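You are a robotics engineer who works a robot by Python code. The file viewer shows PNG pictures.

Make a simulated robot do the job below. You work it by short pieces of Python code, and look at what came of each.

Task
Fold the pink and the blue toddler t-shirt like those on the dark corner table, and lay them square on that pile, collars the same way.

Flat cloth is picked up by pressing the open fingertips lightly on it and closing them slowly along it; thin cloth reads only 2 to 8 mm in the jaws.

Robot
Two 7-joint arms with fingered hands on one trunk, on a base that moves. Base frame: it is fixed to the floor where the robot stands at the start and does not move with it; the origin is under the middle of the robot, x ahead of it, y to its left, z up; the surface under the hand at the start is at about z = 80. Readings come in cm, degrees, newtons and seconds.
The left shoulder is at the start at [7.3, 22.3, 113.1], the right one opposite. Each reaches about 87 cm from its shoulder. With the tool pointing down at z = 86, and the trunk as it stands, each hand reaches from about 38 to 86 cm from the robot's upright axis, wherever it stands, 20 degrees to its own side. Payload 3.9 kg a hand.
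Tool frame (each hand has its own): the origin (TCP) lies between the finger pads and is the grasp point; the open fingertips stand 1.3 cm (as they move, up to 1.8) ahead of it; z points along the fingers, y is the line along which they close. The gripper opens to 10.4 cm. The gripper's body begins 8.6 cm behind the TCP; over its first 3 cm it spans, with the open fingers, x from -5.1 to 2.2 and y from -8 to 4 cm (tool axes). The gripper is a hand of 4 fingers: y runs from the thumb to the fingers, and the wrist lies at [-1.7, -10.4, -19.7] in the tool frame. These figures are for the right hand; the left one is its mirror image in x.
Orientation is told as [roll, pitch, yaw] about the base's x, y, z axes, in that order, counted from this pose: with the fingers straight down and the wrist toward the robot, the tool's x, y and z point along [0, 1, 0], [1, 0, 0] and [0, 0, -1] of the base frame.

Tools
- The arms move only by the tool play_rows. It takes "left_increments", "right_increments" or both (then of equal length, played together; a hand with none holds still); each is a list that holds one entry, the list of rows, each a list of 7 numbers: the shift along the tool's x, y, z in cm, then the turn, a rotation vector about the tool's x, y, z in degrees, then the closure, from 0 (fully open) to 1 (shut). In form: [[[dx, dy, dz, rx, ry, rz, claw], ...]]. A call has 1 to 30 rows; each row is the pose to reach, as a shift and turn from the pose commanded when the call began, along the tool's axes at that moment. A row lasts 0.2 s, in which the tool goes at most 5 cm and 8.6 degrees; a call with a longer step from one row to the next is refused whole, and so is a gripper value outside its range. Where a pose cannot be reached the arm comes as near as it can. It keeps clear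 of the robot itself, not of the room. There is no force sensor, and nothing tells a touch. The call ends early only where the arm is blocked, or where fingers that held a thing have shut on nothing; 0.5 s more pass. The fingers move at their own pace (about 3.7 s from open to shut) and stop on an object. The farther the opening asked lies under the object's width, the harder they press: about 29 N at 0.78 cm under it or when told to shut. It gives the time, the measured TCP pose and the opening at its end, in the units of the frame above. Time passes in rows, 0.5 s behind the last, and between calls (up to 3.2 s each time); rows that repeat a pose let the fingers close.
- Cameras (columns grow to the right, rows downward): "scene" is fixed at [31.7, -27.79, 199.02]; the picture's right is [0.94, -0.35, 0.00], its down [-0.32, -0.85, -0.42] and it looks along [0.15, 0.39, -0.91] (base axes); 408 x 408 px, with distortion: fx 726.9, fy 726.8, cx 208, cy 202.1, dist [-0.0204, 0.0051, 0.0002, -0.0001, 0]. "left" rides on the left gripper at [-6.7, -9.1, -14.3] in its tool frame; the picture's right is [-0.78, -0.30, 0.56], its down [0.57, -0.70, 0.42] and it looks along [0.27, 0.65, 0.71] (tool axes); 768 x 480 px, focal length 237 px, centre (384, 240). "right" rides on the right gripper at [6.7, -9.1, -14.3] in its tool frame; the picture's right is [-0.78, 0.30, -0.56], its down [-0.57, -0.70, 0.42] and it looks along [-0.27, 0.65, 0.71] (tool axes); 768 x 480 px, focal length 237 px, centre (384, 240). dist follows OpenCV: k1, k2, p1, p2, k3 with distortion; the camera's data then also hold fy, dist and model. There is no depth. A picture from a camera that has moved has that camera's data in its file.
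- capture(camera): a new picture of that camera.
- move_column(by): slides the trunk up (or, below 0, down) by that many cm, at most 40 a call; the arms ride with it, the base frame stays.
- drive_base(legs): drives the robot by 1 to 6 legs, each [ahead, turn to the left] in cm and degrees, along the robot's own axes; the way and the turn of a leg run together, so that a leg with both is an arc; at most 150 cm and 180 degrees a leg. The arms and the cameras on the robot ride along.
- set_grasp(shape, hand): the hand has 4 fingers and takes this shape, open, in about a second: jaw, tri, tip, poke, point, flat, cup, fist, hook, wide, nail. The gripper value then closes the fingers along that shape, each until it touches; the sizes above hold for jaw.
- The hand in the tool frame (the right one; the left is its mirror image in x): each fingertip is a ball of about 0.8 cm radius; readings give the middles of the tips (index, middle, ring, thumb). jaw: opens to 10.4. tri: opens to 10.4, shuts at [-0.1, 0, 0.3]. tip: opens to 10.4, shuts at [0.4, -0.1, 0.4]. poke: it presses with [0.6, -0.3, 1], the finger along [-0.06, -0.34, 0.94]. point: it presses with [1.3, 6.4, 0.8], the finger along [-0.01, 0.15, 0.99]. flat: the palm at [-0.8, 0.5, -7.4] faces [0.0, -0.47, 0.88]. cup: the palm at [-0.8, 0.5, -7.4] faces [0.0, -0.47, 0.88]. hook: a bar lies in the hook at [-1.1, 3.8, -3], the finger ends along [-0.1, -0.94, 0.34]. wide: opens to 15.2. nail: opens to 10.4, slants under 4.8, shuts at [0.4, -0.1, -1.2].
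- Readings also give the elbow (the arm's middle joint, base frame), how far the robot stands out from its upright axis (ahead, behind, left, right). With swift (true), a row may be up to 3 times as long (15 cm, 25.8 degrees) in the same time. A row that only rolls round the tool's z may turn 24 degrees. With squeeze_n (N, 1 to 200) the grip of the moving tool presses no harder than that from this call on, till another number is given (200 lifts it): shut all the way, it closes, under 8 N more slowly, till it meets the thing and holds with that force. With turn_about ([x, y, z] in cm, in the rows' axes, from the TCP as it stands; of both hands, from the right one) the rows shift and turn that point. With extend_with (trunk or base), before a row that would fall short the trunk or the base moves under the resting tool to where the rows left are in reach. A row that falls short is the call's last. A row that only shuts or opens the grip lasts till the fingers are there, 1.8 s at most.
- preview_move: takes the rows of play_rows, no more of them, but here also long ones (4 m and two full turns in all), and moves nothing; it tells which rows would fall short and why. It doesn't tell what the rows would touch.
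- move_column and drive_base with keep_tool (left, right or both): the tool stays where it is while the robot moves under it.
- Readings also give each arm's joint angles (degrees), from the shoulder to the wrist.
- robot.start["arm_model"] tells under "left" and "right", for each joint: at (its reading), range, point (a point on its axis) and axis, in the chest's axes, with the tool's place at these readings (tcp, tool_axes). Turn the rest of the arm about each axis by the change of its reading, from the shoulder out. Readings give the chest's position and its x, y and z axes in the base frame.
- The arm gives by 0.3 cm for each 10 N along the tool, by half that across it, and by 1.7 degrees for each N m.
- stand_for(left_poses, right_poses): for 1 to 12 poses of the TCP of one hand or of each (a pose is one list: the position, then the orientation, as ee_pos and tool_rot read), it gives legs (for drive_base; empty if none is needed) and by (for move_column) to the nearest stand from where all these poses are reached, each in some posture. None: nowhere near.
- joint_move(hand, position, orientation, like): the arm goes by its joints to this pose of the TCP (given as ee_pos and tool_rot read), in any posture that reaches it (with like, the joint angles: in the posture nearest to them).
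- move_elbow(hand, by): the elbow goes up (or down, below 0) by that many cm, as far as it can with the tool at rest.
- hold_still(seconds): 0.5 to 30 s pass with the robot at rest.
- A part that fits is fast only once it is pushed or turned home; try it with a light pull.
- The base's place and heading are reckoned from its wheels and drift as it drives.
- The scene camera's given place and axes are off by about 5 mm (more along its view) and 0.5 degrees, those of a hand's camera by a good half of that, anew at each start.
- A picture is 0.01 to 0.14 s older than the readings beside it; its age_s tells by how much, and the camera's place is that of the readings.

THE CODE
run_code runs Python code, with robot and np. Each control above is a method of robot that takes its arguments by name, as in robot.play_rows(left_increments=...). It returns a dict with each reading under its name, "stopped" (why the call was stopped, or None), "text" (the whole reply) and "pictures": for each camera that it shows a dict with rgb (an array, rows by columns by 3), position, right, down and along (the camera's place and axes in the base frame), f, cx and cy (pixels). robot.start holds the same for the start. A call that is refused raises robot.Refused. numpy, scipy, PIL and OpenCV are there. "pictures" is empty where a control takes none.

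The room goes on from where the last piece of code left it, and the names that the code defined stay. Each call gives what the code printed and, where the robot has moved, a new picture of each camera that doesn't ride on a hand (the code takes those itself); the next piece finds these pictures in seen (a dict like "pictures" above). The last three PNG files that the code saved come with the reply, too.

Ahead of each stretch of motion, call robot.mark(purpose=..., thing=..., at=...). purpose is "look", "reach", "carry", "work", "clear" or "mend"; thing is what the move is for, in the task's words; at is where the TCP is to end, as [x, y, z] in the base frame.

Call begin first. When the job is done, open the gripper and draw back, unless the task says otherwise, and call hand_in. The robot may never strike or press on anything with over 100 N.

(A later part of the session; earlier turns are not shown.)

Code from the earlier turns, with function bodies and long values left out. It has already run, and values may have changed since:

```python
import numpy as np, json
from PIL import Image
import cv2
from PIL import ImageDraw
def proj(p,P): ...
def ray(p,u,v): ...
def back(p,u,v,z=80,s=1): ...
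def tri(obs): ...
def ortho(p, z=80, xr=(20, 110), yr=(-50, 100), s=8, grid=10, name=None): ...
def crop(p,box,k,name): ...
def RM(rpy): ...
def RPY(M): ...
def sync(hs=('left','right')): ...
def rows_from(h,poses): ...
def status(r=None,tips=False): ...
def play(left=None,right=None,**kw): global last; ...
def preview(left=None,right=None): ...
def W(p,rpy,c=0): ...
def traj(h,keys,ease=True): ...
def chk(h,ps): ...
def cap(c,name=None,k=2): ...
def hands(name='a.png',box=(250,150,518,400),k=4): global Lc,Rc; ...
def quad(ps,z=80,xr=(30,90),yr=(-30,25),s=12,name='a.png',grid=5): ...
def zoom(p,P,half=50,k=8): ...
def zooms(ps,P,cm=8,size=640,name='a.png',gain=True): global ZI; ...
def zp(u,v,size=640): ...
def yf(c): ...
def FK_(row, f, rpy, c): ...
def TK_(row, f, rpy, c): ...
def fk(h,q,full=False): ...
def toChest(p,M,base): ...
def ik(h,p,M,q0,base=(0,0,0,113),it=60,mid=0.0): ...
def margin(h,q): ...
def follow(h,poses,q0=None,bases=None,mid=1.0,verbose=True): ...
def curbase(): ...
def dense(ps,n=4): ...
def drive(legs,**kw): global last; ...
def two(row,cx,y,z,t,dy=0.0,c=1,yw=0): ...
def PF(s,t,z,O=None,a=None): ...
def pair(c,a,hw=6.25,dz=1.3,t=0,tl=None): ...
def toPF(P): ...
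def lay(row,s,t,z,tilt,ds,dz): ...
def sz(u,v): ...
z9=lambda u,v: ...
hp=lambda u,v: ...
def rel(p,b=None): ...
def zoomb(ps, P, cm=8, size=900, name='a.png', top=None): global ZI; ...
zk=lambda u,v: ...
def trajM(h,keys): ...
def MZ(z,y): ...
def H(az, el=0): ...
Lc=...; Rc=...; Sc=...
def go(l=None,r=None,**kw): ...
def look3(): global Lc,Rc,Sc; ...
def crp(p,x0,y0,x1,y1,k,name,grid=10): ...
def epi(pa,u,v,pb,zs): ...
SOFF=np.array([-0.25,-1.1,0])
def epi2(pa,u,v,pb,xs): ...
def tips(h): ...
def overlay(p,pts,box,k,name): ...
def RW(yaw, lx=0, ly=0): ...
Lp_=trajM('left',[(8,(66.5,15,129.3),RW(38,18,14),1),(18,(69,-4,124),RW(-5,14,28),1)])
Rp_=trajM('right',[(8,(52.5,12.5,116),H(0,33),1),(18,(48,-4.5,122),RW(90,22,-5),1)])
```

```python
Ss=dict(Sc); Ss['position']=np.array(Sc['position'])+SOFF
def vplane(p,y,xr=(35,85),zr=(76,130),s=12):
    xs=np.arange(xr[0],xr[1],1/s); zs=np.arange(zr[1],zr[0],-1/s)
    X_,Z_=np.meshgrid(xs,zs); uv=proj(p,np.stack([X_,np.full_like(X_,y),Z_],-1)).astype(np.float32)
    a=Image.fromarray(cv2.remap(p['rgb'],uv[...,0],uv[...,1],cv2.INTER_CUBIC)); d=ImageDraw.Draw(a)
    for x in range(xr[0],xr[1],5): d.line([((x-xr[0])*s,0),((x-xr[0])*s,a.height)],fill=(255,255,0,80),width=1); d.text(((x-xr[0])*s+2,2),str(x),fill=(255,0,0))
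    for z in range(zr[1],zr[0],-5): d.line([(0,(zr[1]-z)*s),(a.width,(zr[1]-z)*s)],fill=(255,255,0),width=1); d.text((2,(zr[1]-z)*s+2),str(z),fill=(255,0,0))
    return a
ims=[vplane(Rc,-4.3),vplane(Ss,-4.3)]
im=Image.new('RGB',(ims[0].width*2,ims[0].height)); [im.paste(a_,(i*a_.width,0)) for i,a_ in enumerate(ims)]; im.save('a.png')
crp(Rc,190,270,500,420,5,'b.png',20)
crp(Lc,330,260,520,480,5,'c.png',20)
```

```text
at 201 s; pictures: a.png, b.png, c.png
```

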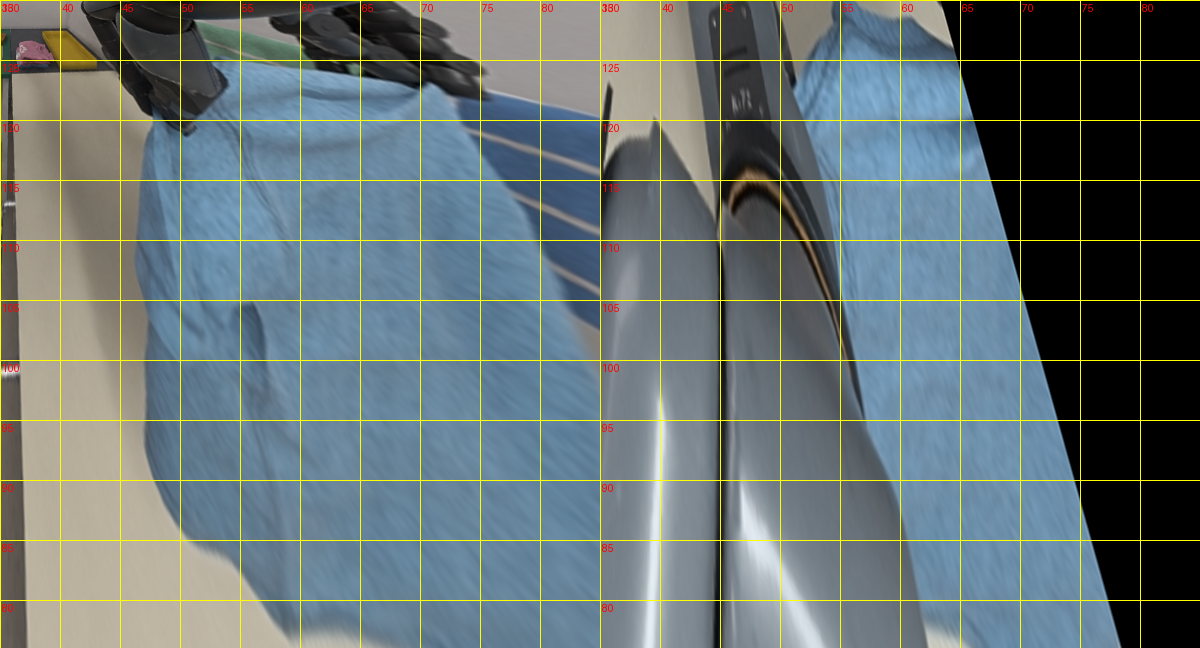

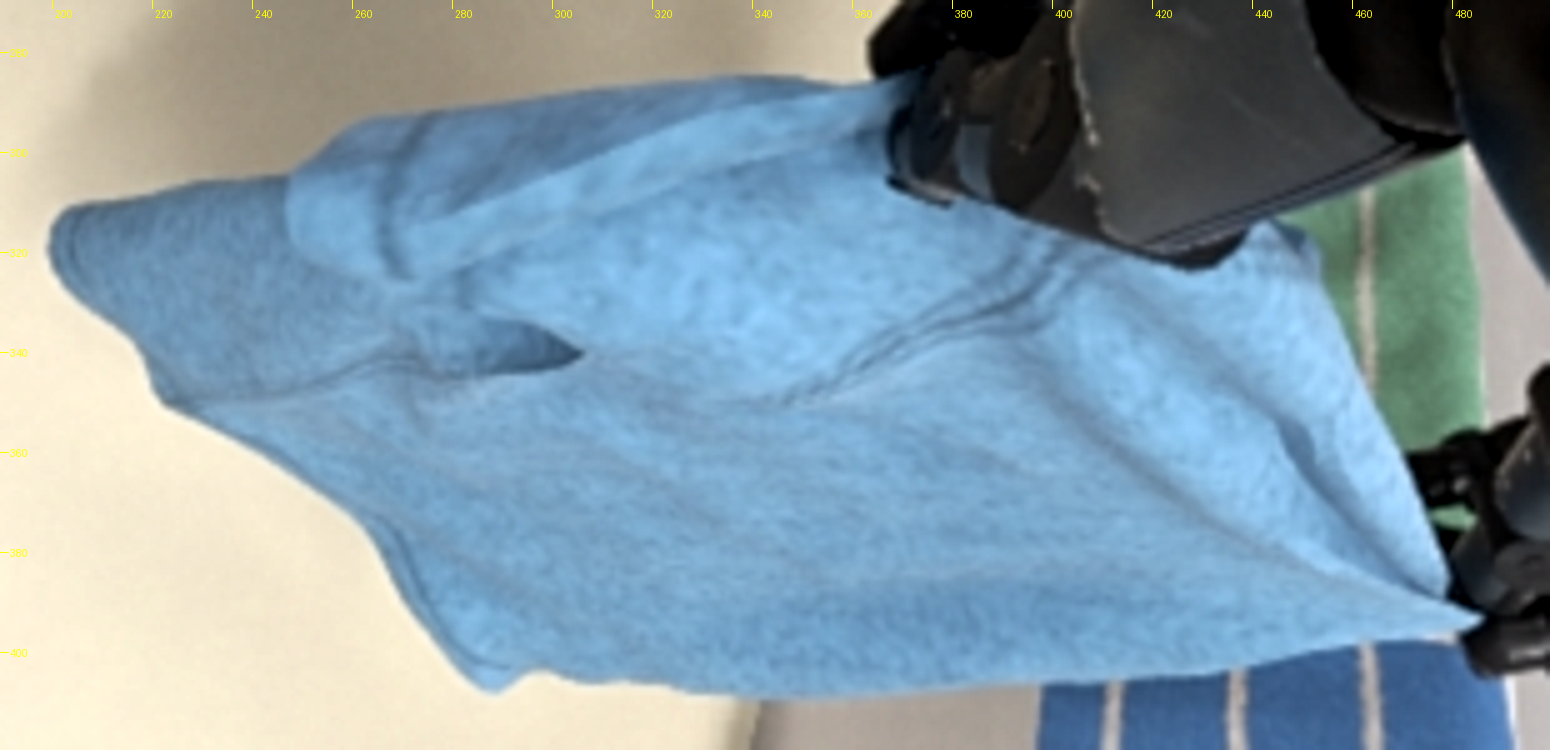

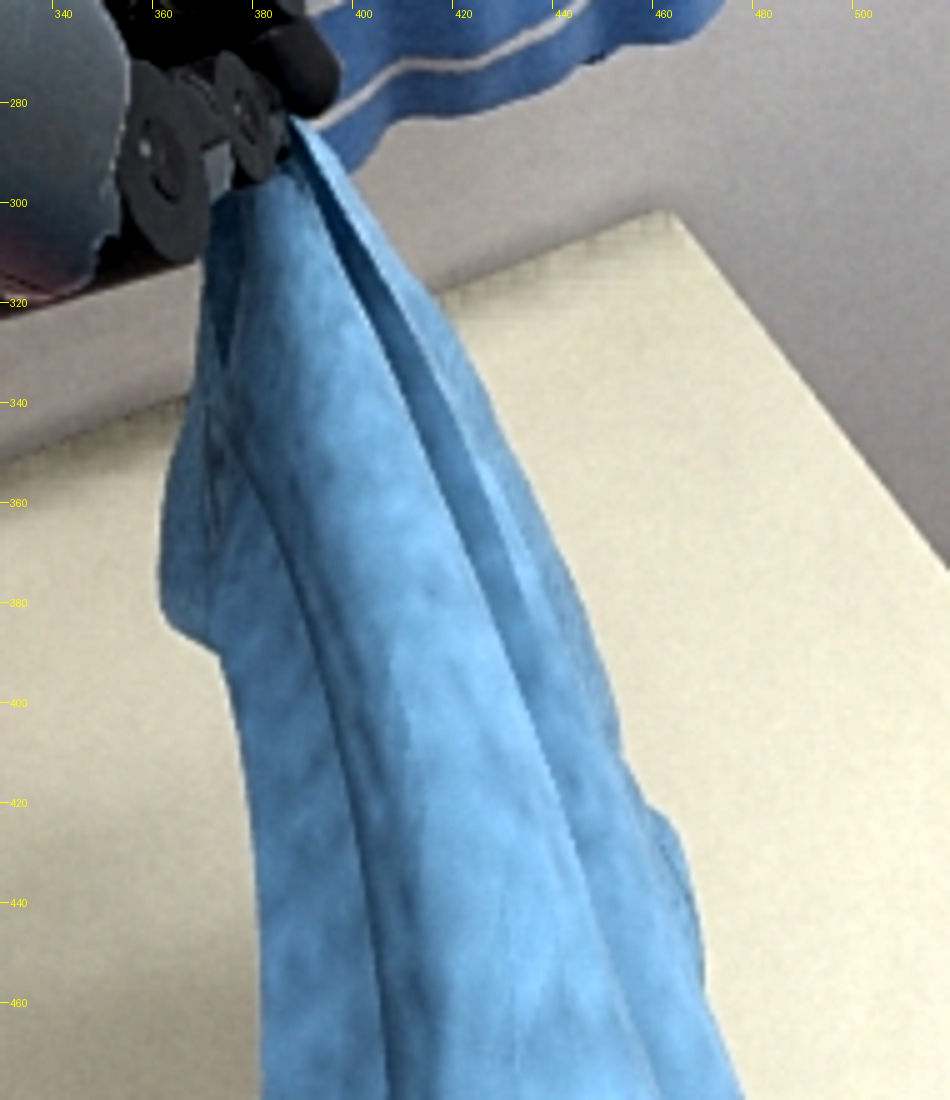

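```python
print(np.round(Lc['position'],1),np.round(Rc['position'],1))
for nm_,(u_,v_) in dict(lobe=(362,380),lobe2=(373,390),hemA=(465,425),left=(382,470),right=(478,478)).items():
    print(nm_); 
    for z_ in (123,120,115,110,105,100,95,90,85): 
        P_=back(Lc,u_,v_,z_); print('   ',np.round(P_,1),np.round(proj(Rc,P_)),np.round(proj(Ss,P_)*3))
for nm_,(u_,v_) in dict(hemB1=(200,317),hemBseam=(222,349),hemmid=(262,375),hemA=(288,407),cuffB=(248,312),armpit=(306,340)).items():
    print(nm_,[ (np.round(back(Rc,u_,v_,z_),1).tolist(),np.round(proj(Ss,back(Rc,u_,v_,z_))*3).tolist()) for z_ in ((84,87,90) if 'hem' in nm_ else (108,111,114))])
```

```text
[ 56.2  -3.9 137. ] [ 36.3 -14.6 132. ]
lobe
    [ 63.4  -1.1 123. ] [465. 340.] [1142.  554.]
    [ 64.9  -0.6 120. ] [445. 342.] [1153.  563.]
    [ 67.5   0.4 115. ] [420. 344.] [1172.  575.]
    [ 70.1   1.4 110. ] [400. 346.] [1188.  587.]
    [ 72.7   2.4 105. ] [384. 347.] [1202.  597.]
    [ 75.2   3.3 100. ] [371. 349.] [1215.  606.]
    [77.8  4.3 95. ] [361. 350.] [1227.  615.]
    [80.4  5.3 90. ] [352. 350.] [1238.  622.]
    [83.   6.3 85. ] [344. 351.] [1248.  629.]
lobe2
    [ 62.7  -1.7 123. ] [462. 341.] [1131.  572.]
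    [ 64.1  -1.2 120. ] [442. 343.] [1141.  583.]
    [ 66.4  -0.4 115. ] [415. 346.] [1157.  601.]
    [ 68.7   0.4 110. ] [395. 348.] [1171.  616.]
    [ 71.    1.1 105. ] [378. 350.] [1183.  630.]
    [ 73.3   1.9 100. ] [364. 351.] [1194.  643.]
    [75.7  2.7 95. ] [353. 353.] [1204.  654.]
    [78.   3.5 90. ] [343. 354.] [1214.  664.]
    [80.3  4.3 85. ] [335. 354.] [1222.  674.]
hemA
    [ 59.9  -5.7 123. ] [453. 368.] [1111.  684.]
    [ 60.7  -6.1 120. ] [427. 374.] [1118.  716.]
    [ 62.   -6.7 115. ] [391. 383.] [1129.  764.]
    [ 63.3  -7.3 110. ] [362. 390.] [1139.  808.]
    [ 64.6  -8.  105. ] [337. 395.] [1147.  848.]
    [ 66.   -8.6 100. ] [317. 400.] [1155.  884.]
    [67.3 -9.3 95. ] [299. 405.] [1163.  917.]
    [68.6 -9.9 90. ] [284. 408.] [1169.  948.]
    [ 69.9 -10.5  85. ] [271. 411.] [1176.  976.]
left
    [ 59.4  -1.5 123. ] [452. 325.] [1052.  595.]
    [ 60.1  -1.  120. ] [429. 325.] [1049.  610.]
    [ 6.12e+01 -1.00e-01  1.15e+02] [398. 326.] [1043.  634.]
    [ 62.4   0.7 110. ] [374. 326.] [1039.  655.]
    [ 63.5   1.6 105. ] [354. 327.] [1035.  674.]
    [ 64.6   2.4 100. ] [338. 327.] [1031.  691.]
    [65.8  3.3 95. ] [324. 327.] [1028.  707.]
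    [66.9  4.1 90. ] [313. 327.] [1025.  721.]
    [68.1  5.  85. ] [303. 327.] [1022.  734.]
right
    [ 58.1  -5.3 123. ] [446. 357.] [1066.  691.]
    [ 58.6  -5.6 120. ] [419. 361.] [1065.  724.]
    [ 59.3  -6.1 115. ] [380. 368.] [1063.  775.]
    [ 60.   -6.7 110. ] [348. 373.] [1061.  820.]
    [ 60.7  -7.2 105. ] [321. 378.] [1060.  862.]
    [ 61.4  -7.7 100. ] [298. 382.] [1059.  900.]
    [62.  -8.2 95. ] [279. 385.] [1058.  934.]
    [62.7 -8.7 90. ] [262. 388.] [1057.  966.]
    [63.4 -9.2 85. ] [247. 391.] [1056.  996.]
hemB1 [([49.6, -3.0, 84.0], [770.0, 983.0]), ([48.8, -3.7, 87.0], [764.0, 986.0]), ([48.0, -4.4, 90.0], [758.0, 989.0])]
hemBseam [([55.9, -5.4, 84.0], [895.0, 984.0]), ([54.6, -6.0, 87.0], [884.0, 988.0]), ([53.4, -6.6, 90.0], [873.0, 991.0])]
hemmid [([65.2, -6.1, 84.0], [1057.0, 936.0]), ([63.4, -6.6, 87.0], [1041.0, 941.0]), ([61.6, -7.2, 90.0], [1024.0, 946.0])]
hemA [([74.0, -8.8, 84.0], [1224.0, 926.0]), ([71.6, -9.2, 87.0], [1202.0, 931.0]), ([69.3, -9.5, 90.0], [1178.0, 937.0])]
cuffB [([46.1, -6.5, 108.0], [759.0, 940.0]), ([44.9, -7.5, 111.0], [745.0, 952.0]), ([43.6, -8.5, 114.0], [729.0, 965.0])]
armpit [([53.7, -5.5, 108.0], [911.0, 861.0]), ([51.5, -6.7, 111.0], [884.0, 880.0]), ([49.3, -7.8, 114.0], [853.0, 901.0])]
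at 201 s; pictures: none, as the robot has not moved
```

```python
Lp_=trajM('left',[(11,(73,-5,123),RW(-62,14,10),1)])
Rp_=trajM('right',[(11,(50.3,-5.5,121.5),RW(90,15,-3),1)])
print(chk('left',Lp_)); follow('left',Lp_[1::3])
robot.mark(purpose='work',thing='blue t-shirt, spread it by its shoulders',at=[73,-5,123])
go(Lp_,Rp_)
look3()
```

```text
(np.float64(0.58), np.float64(8.65))
left [ 69.3  -4.1 123.9] [-25. -16.  -3.] J [116.  38. -84.  80.  79. -48.  79.] err 0.0 0.0 elb z 130
left [ 70.7  -4.4 123.6] [-13. -20. -25.] J [112.  34. -77.  70.  89. -46.  42.] err 0.0 0.0 elb z 128
left [ 72.3  -4.8 123.2] [  2. -18. -50.] J [110.  22. -64.  47. 100. -56.  -3.] err 0.0 0.0 elb z 126
left [ 73.  -5. 123.] [  8. -15. -62.] J [112.   9. -44.  25.  91. -66. -27.] err 0.3 0.3 elb z 126
too fast left 0.58 8.65
at 201 s; pictures: b.png, c.png, a.png
```

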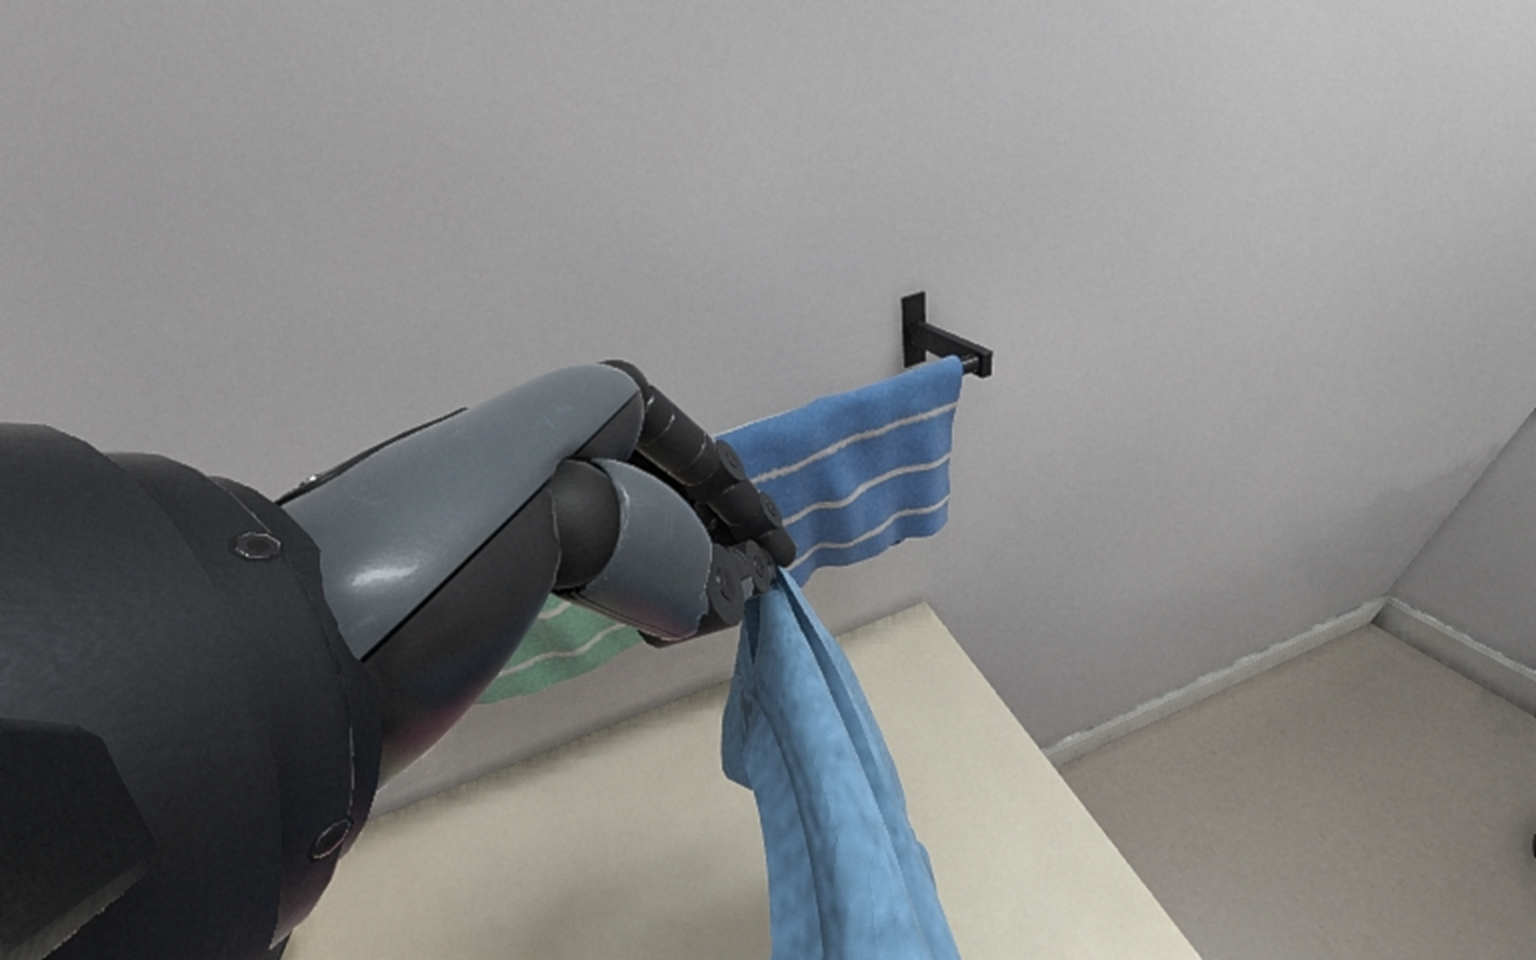

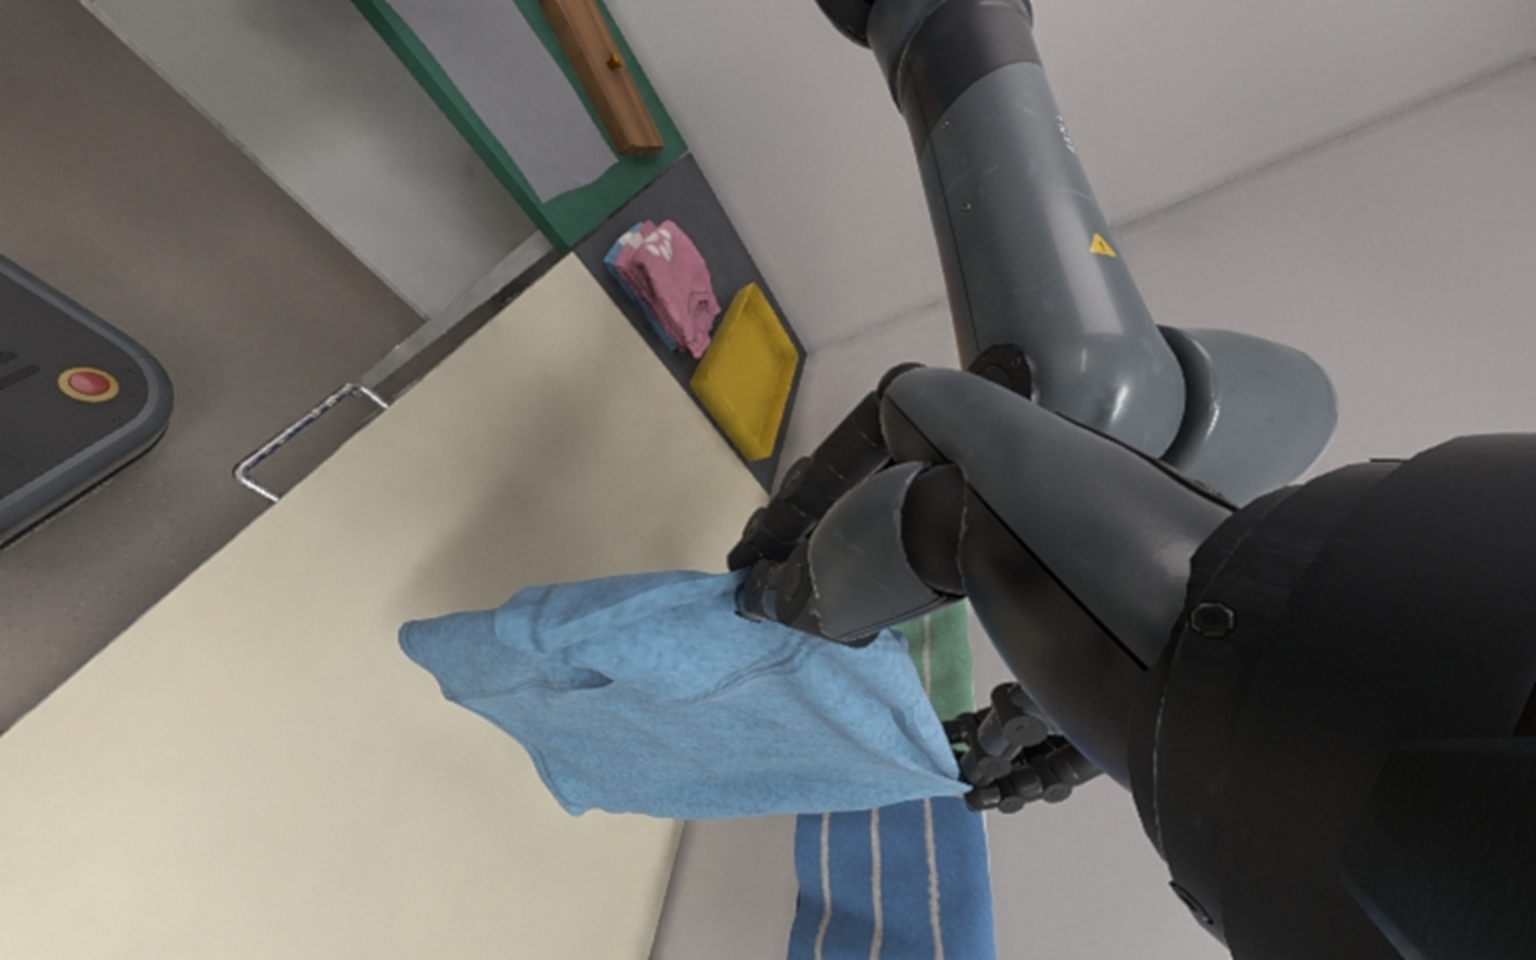

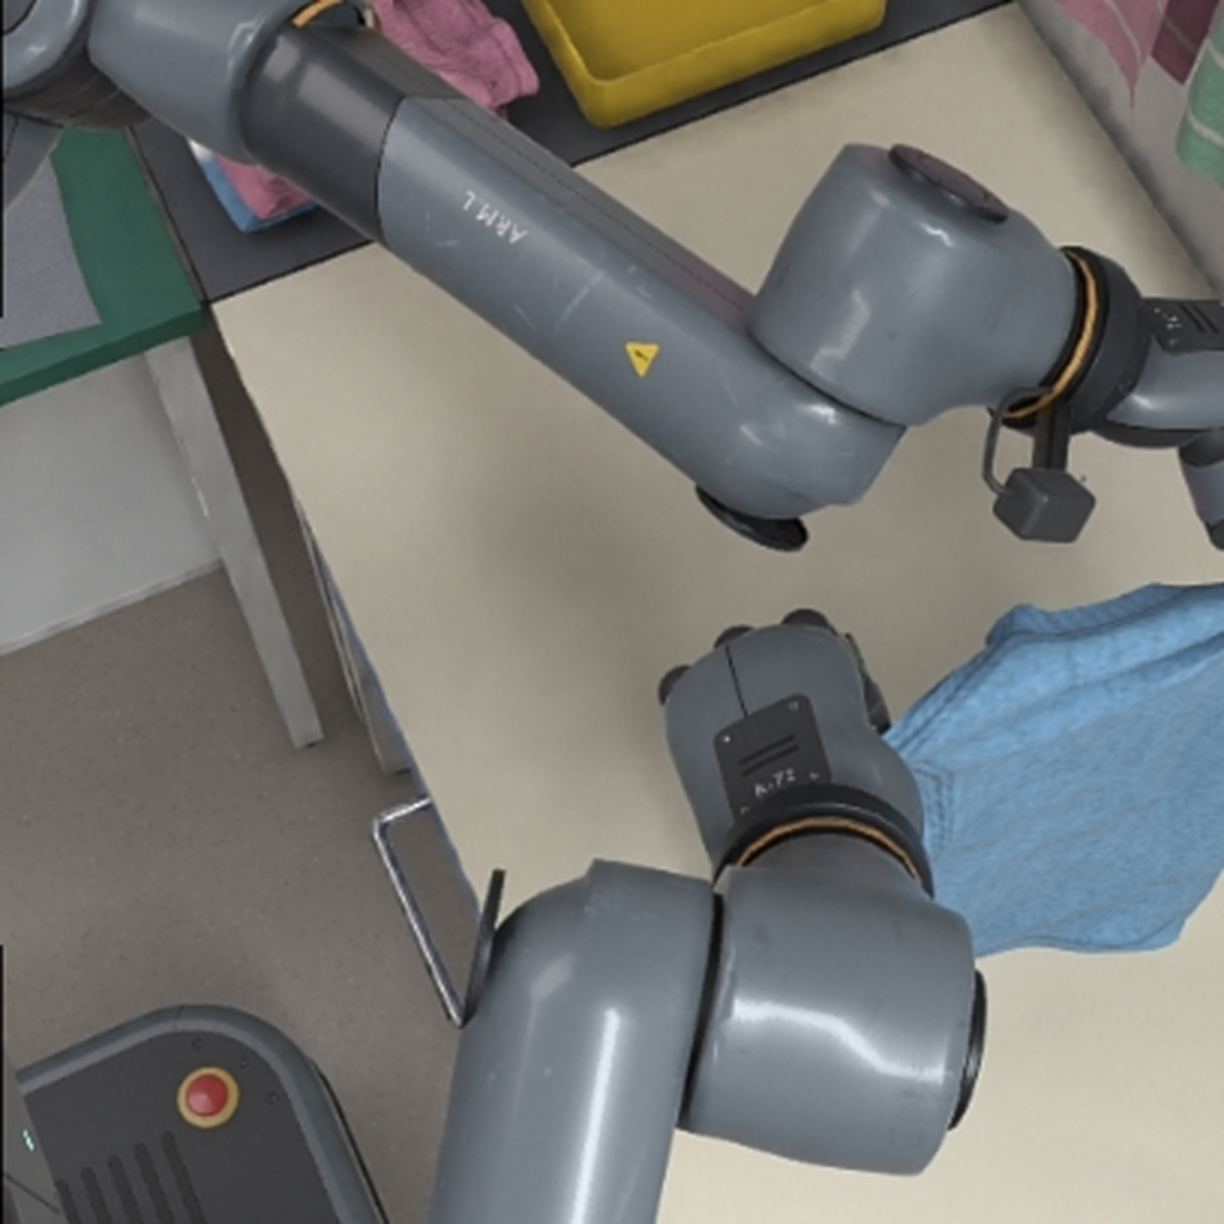

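```python
Lp_=trajM('left',[(12,(72.5,-4.5,123),RW(-58,27,14),1)])
Rp_=trajM('right',[(12,(49.8,-5,121.5),RW(90,17,-3),1)])
print(chk('left',Lp_)); follow('left',Lp_[2::3])
go(Lp_,Rp_)
look3()
```

```text
(np.float64(0.46), np.float64(7.5))
left [ 69.5  -4.1 123.8] [-22. -19.  -6.] J [116.  38. -84.  81.  76. -46.  77.] err 0.0 0.0 elb z 130
left [ 70.8  -4.2 123.5] [ -8. -26. -26.] J [112.  37. -81.  78.  78. -41.  51.] err 0.0 0.0 elb z 128
left [ 72.   -4.4 123.2] [  8. -27. -48.] J [109.  35. -76.  72.  86. -38.  20.] err 0.0 0.0 elb z 127
left [ 72.5  -4.5 123. ] [ 16. -26. -58.] J [107.  33. -72.  69.  89. -39.   4.] err 0.0 0.0 elb z 126
left pos [72.28, -4.58, 123.02] cmd [ 72.5  -4.5 123. ] rot [16.0, -26.1, -58.4] gap 0.0 c 1.0 J [112.1, 34.1, -79.5, 69.4, 96.0, -34.9, 4.2]
right pos [49.77, -4.98, 121.6] cmd [ 49.8  -5.  121.5] rot [-17.5, -3.1, 89.9] gap 0.0 c 1.0 J [143.9, 91.1, -107.2, 114.3, 144.3, -61.1, -44.5]
t 204.3 stopped None chest [0.52, 5.53, 112.92] base [0.49, 5.77, 3.9]
at 205 s; pictures: scene, b.png, c.png, a.png
```

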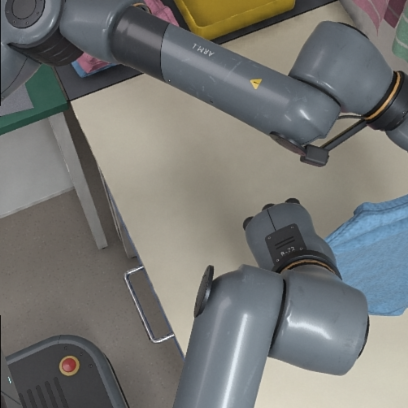

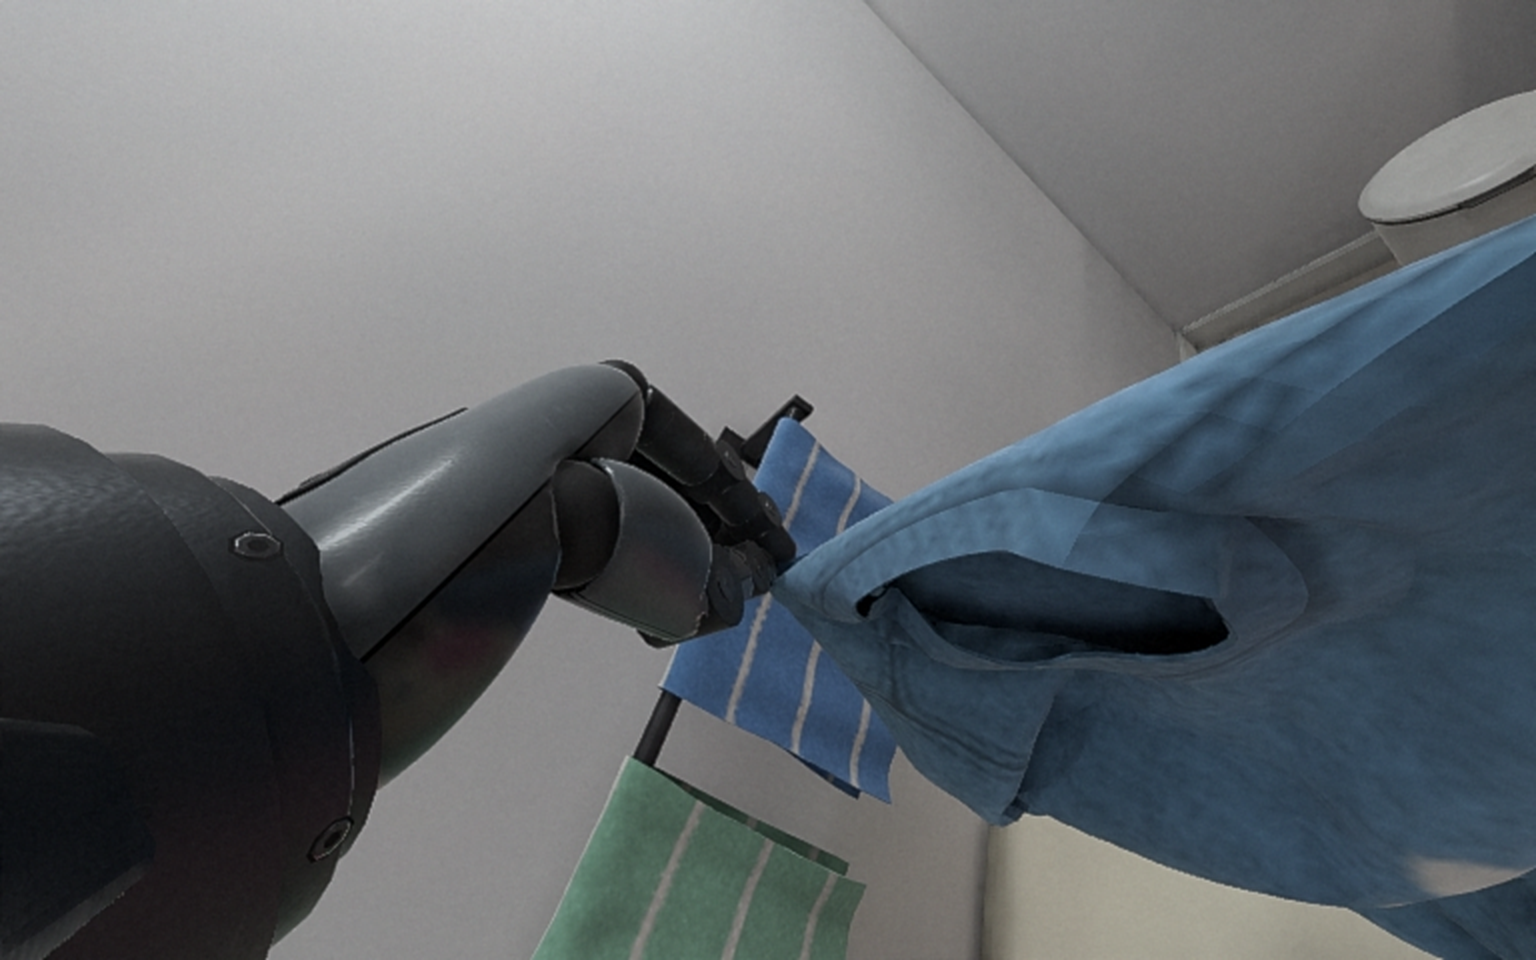

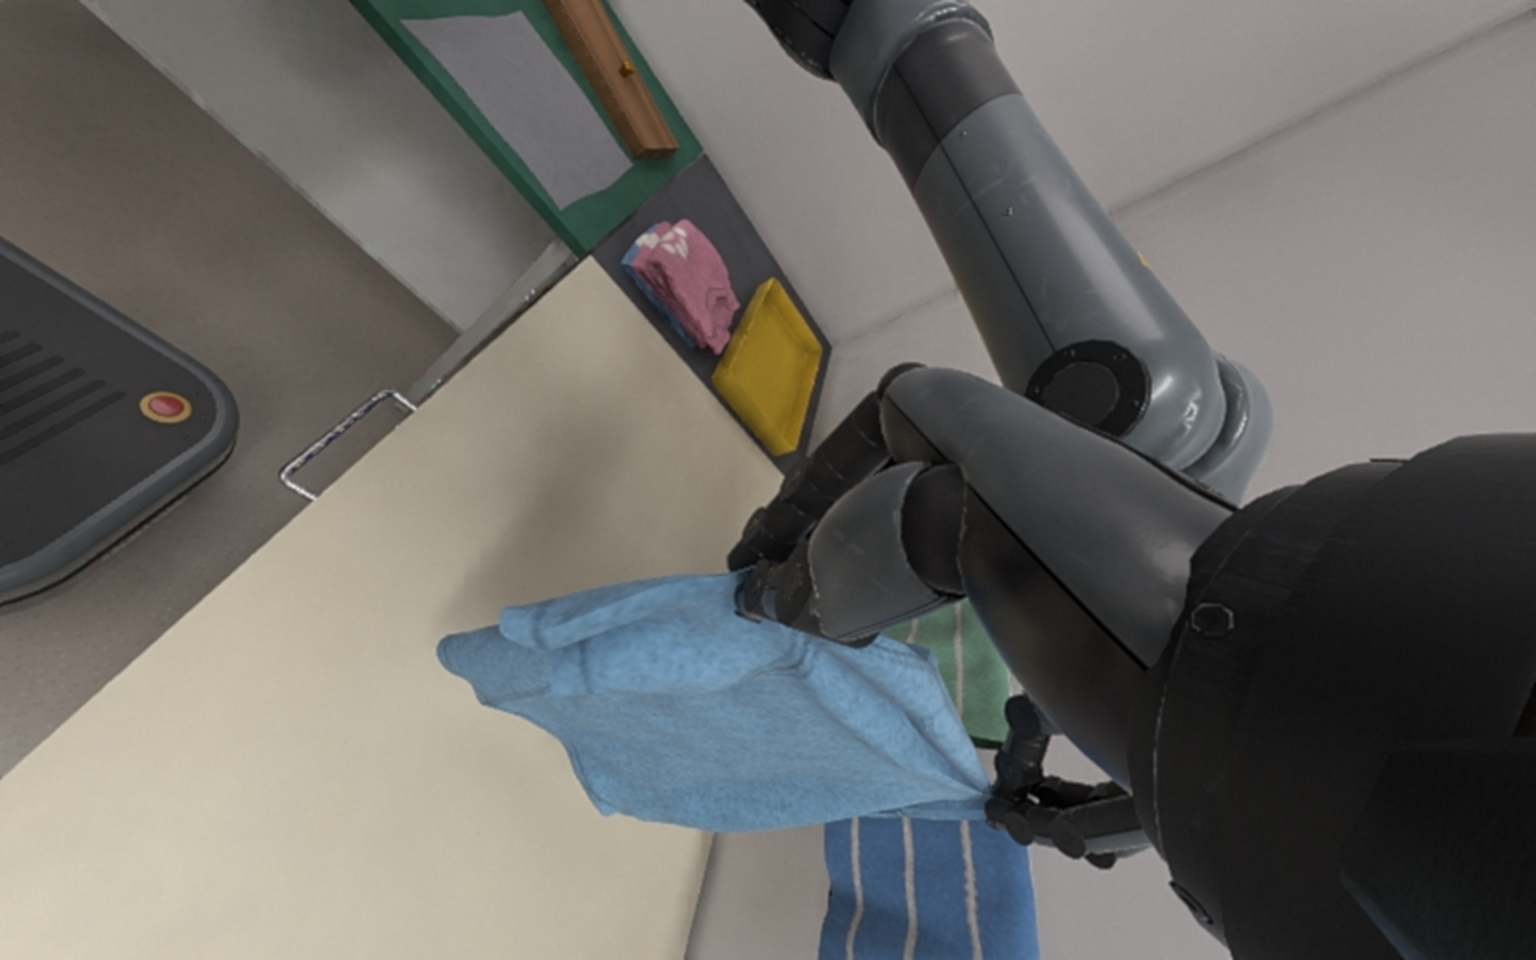

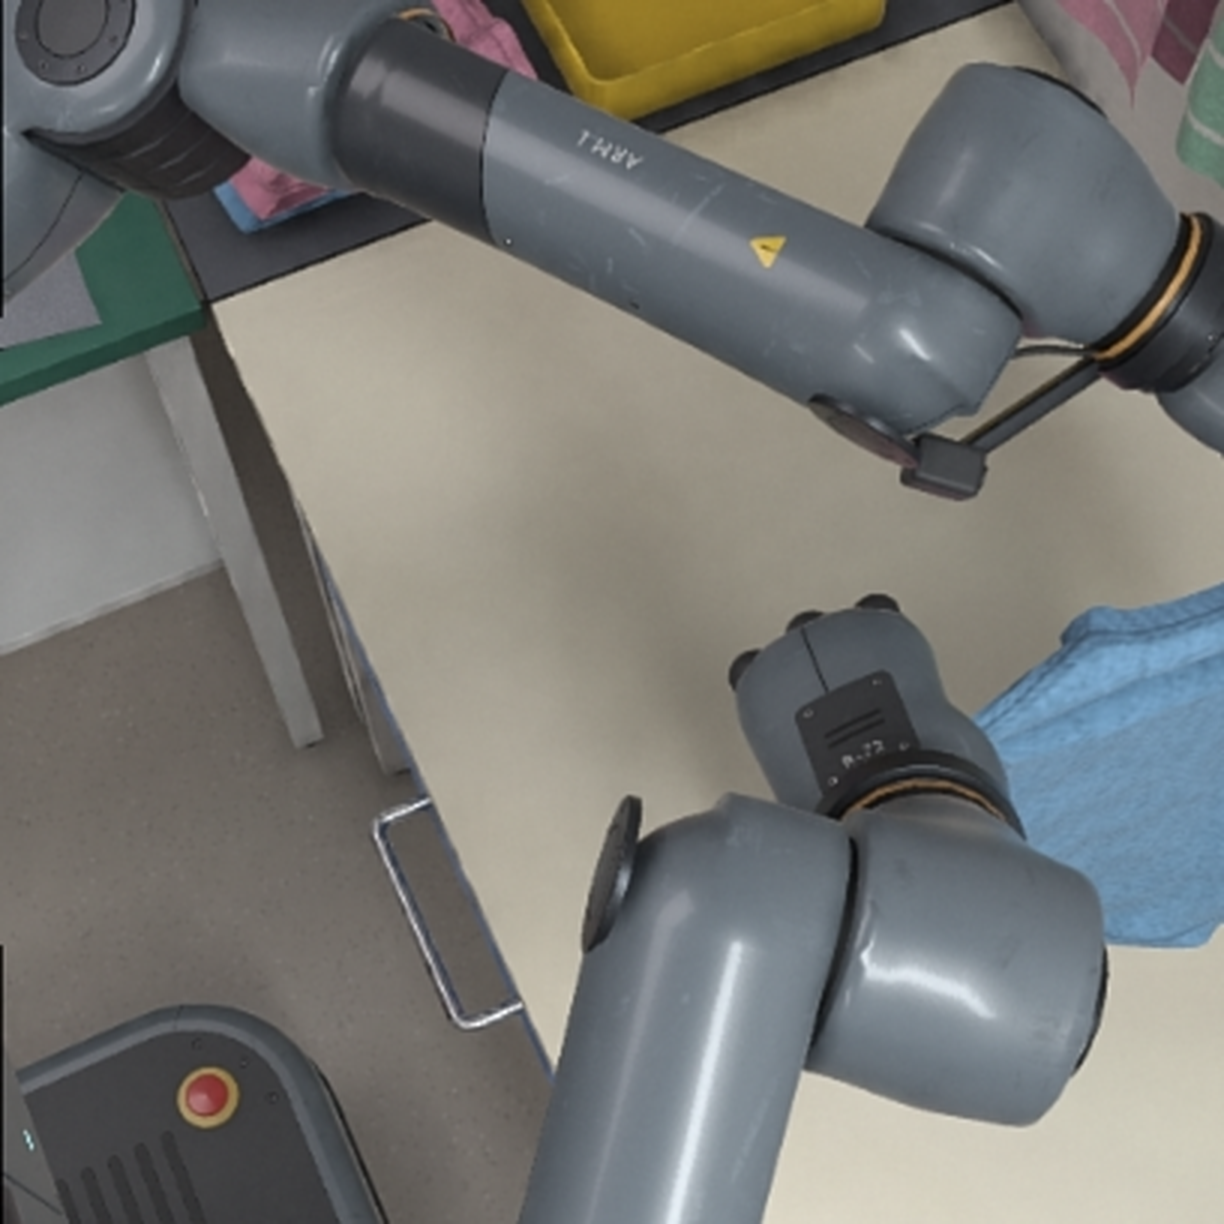

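```python
def crg(p,x0,y0,x1,y1,k,name,grid=20,top=None):
    a=np.array(Image.fromarray(p['rgb']).crop((x0,y0,x1,y1)).resize(((x1-x0)*k,(y1-y0)*k),Image.LANCZOS)).astype(float)
    m=(a[...,2]>a[...,0]*1.25); hi=top or np.percentile(a[...,2][m],99)
    a=Image.fromarray(np.clip(a/hi*255,0,255).astype(np.uint8)); d=ImageDraw.Draw(a)
    for x in range((x0//grid+1)*grid,x1,grid):
        d.line([((x-x0+.5)*k,0),((x-x0+.5)*k,8)],fill=(255,0,0)); d.text(((x-x0+.5)*k+2,8),str(x),fill=(255,0,0))
    for y in range((y0//grid+1)*grid,y1,grid):
        d.line([(0,(y-y0+.5)*k),(8,(y-y0+.5)*k)],fill=(255,0,0)); d.text((10,(y-y0+.5)*k-5),str(y),fill=(255,0,0))
    a.save(name)
crg(Lc,370,230,620,440,6,'a.png',top=110)
crg(Rc,210,270,520,425,5,'b.png')
print(np.round(Lc['position'],1))
for nm_,(u_,v_) in dict(sl=(500,411),sl2=(450,375),sl3=(527,345),chest=(680,453)).items():
    print(nm_,[np.round(back(Lc,u_,v_,z_),1).tolist() for z_ in (120,116,112,108,104)])
```

```text
[ 56.5   1.4 129.7]
sl [[64.0, 0.5, 120.0], [67.1, 0.1, 116.0], [70.3, -0.2, 112.0], [73.4, -0.6, 108.0], [76.5, -1.0, 104.0]]
sl2 [[67.1, -0.3, 120.0], [71.5, -1.0, 116.0], [75.8, -1.7, 112.0], [80.2, -2.4, 108.0], [84.5, -3.1, 104.0]]
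sl3 [[63.1, -2.1, 120.0], [65.9, -3.6, 116.0], [68.6, -5.0, 112.0], [71.3, -6.5, 108.0], [74.1, -7.9, 104.0]]
chest [[59.3, 0.1, 120.0], [60.5, -0.4, 116.0], [61.6, -1.0, 112.0], [62.8, -1.5, 108.0], [63.9, -2.0, 104.0]]
at 205 s; pictures: a.png, b.png
```

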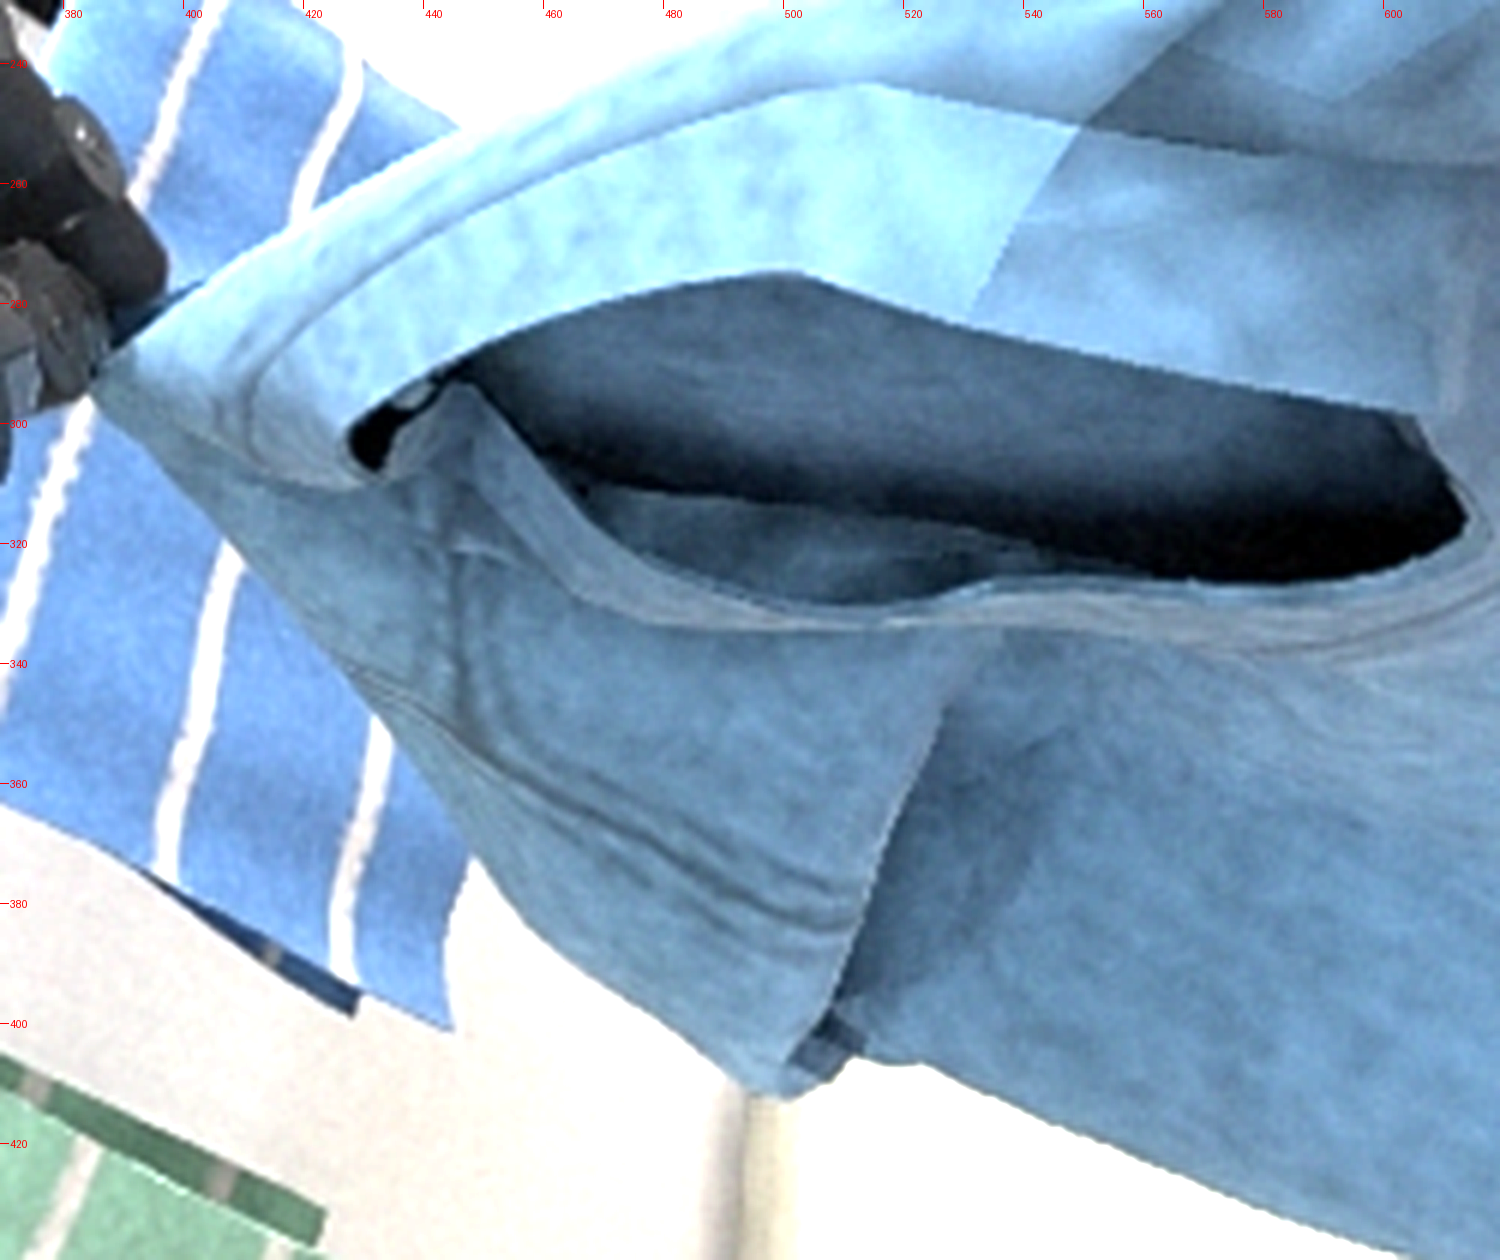

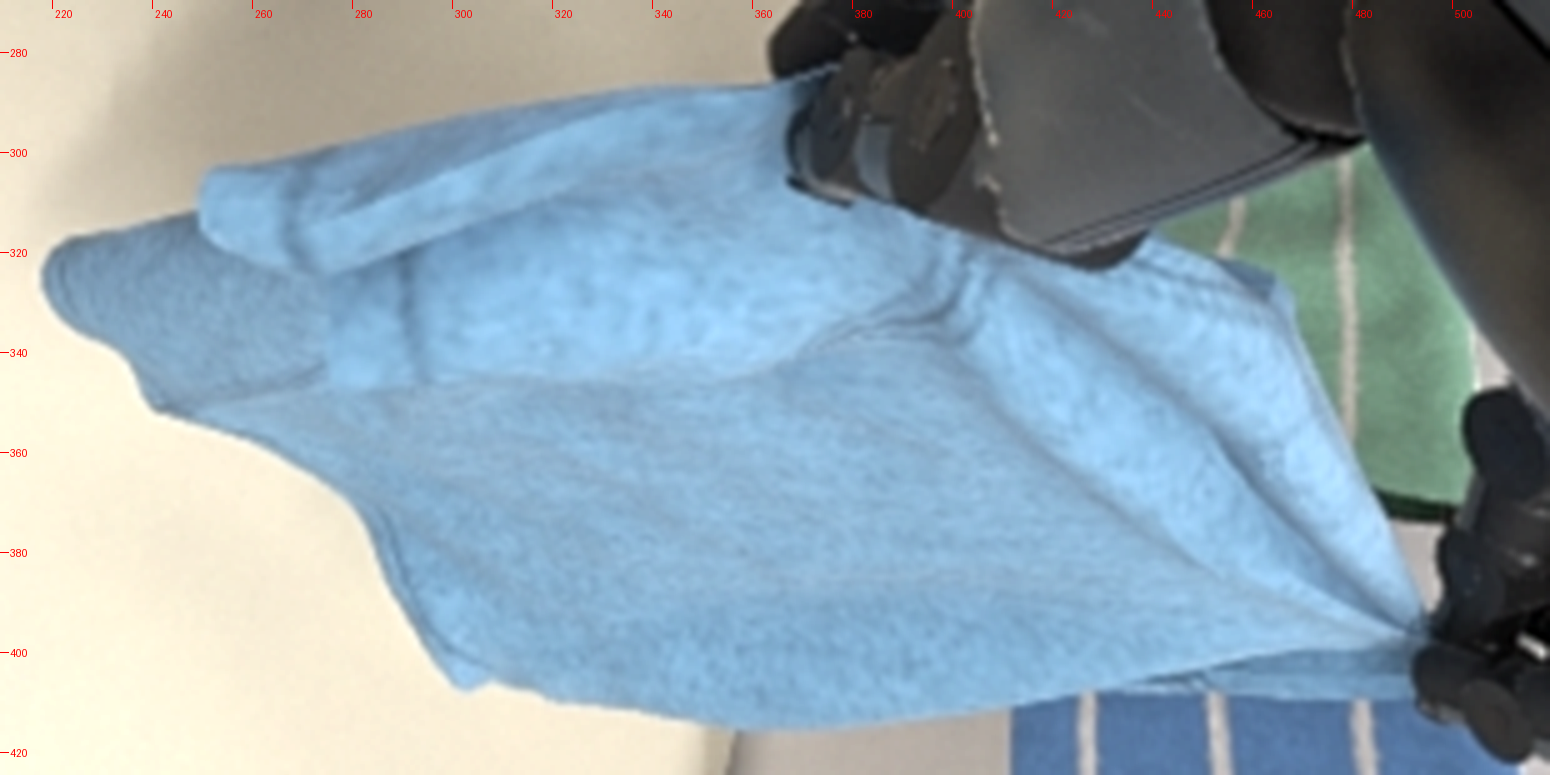

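```python
Lp_=trajM('left',[(4,(72,-2,118),RW(-58,25,14),1),(9,(70.8,11,106.5),RW(-58,18,12),1),(14,(69.6,23.5,97),RW(-58,12,10),1)])
Rp_=trajM('right',[(4,(49.3,-2.8,117),RW(90,15,0),1),(9,(48.1,9.5,106),RW(90,8,8),1),(14,(46.9,21.8,97),RW(92,0,15),1)])
print(chk('left',Lp_),chk('right',Rp_))
robot.mark(purpose='work',thing='blue t-shirt, lay it out face down',at=[69.6,23.5,97])
go(Lp_,Rp_)
look3()
```

```text
(np.float64(4.17), np.float64(1.68)) (np.float64(4.04), np.float64(2.88))
left pos [69.43, 23.51, 97.03] cmd [69.6 23.5 97. ] rot [5.2, -14.9, -57.9] gap 0.0 c 1.0 J [78.9, 63.4, -73.0, 85.9, 118.0, -39.1, -35.7]
right pos [46.9, 21.81, 97.1] cmd [46.9 21.8 97. ] rot [0.2, 14.9, 92.2] gap 0.0 c 1.0 J [127.2, 29.0, -107.1, 95.7, 139.3, -42.3, -19.9]
t 208.5 stopped None chest [0.51, 5.54, 113.01] base [0.49, 5.77, 3.9]
at 210 s; pictures: scene, b.png, c.png, a.png
```

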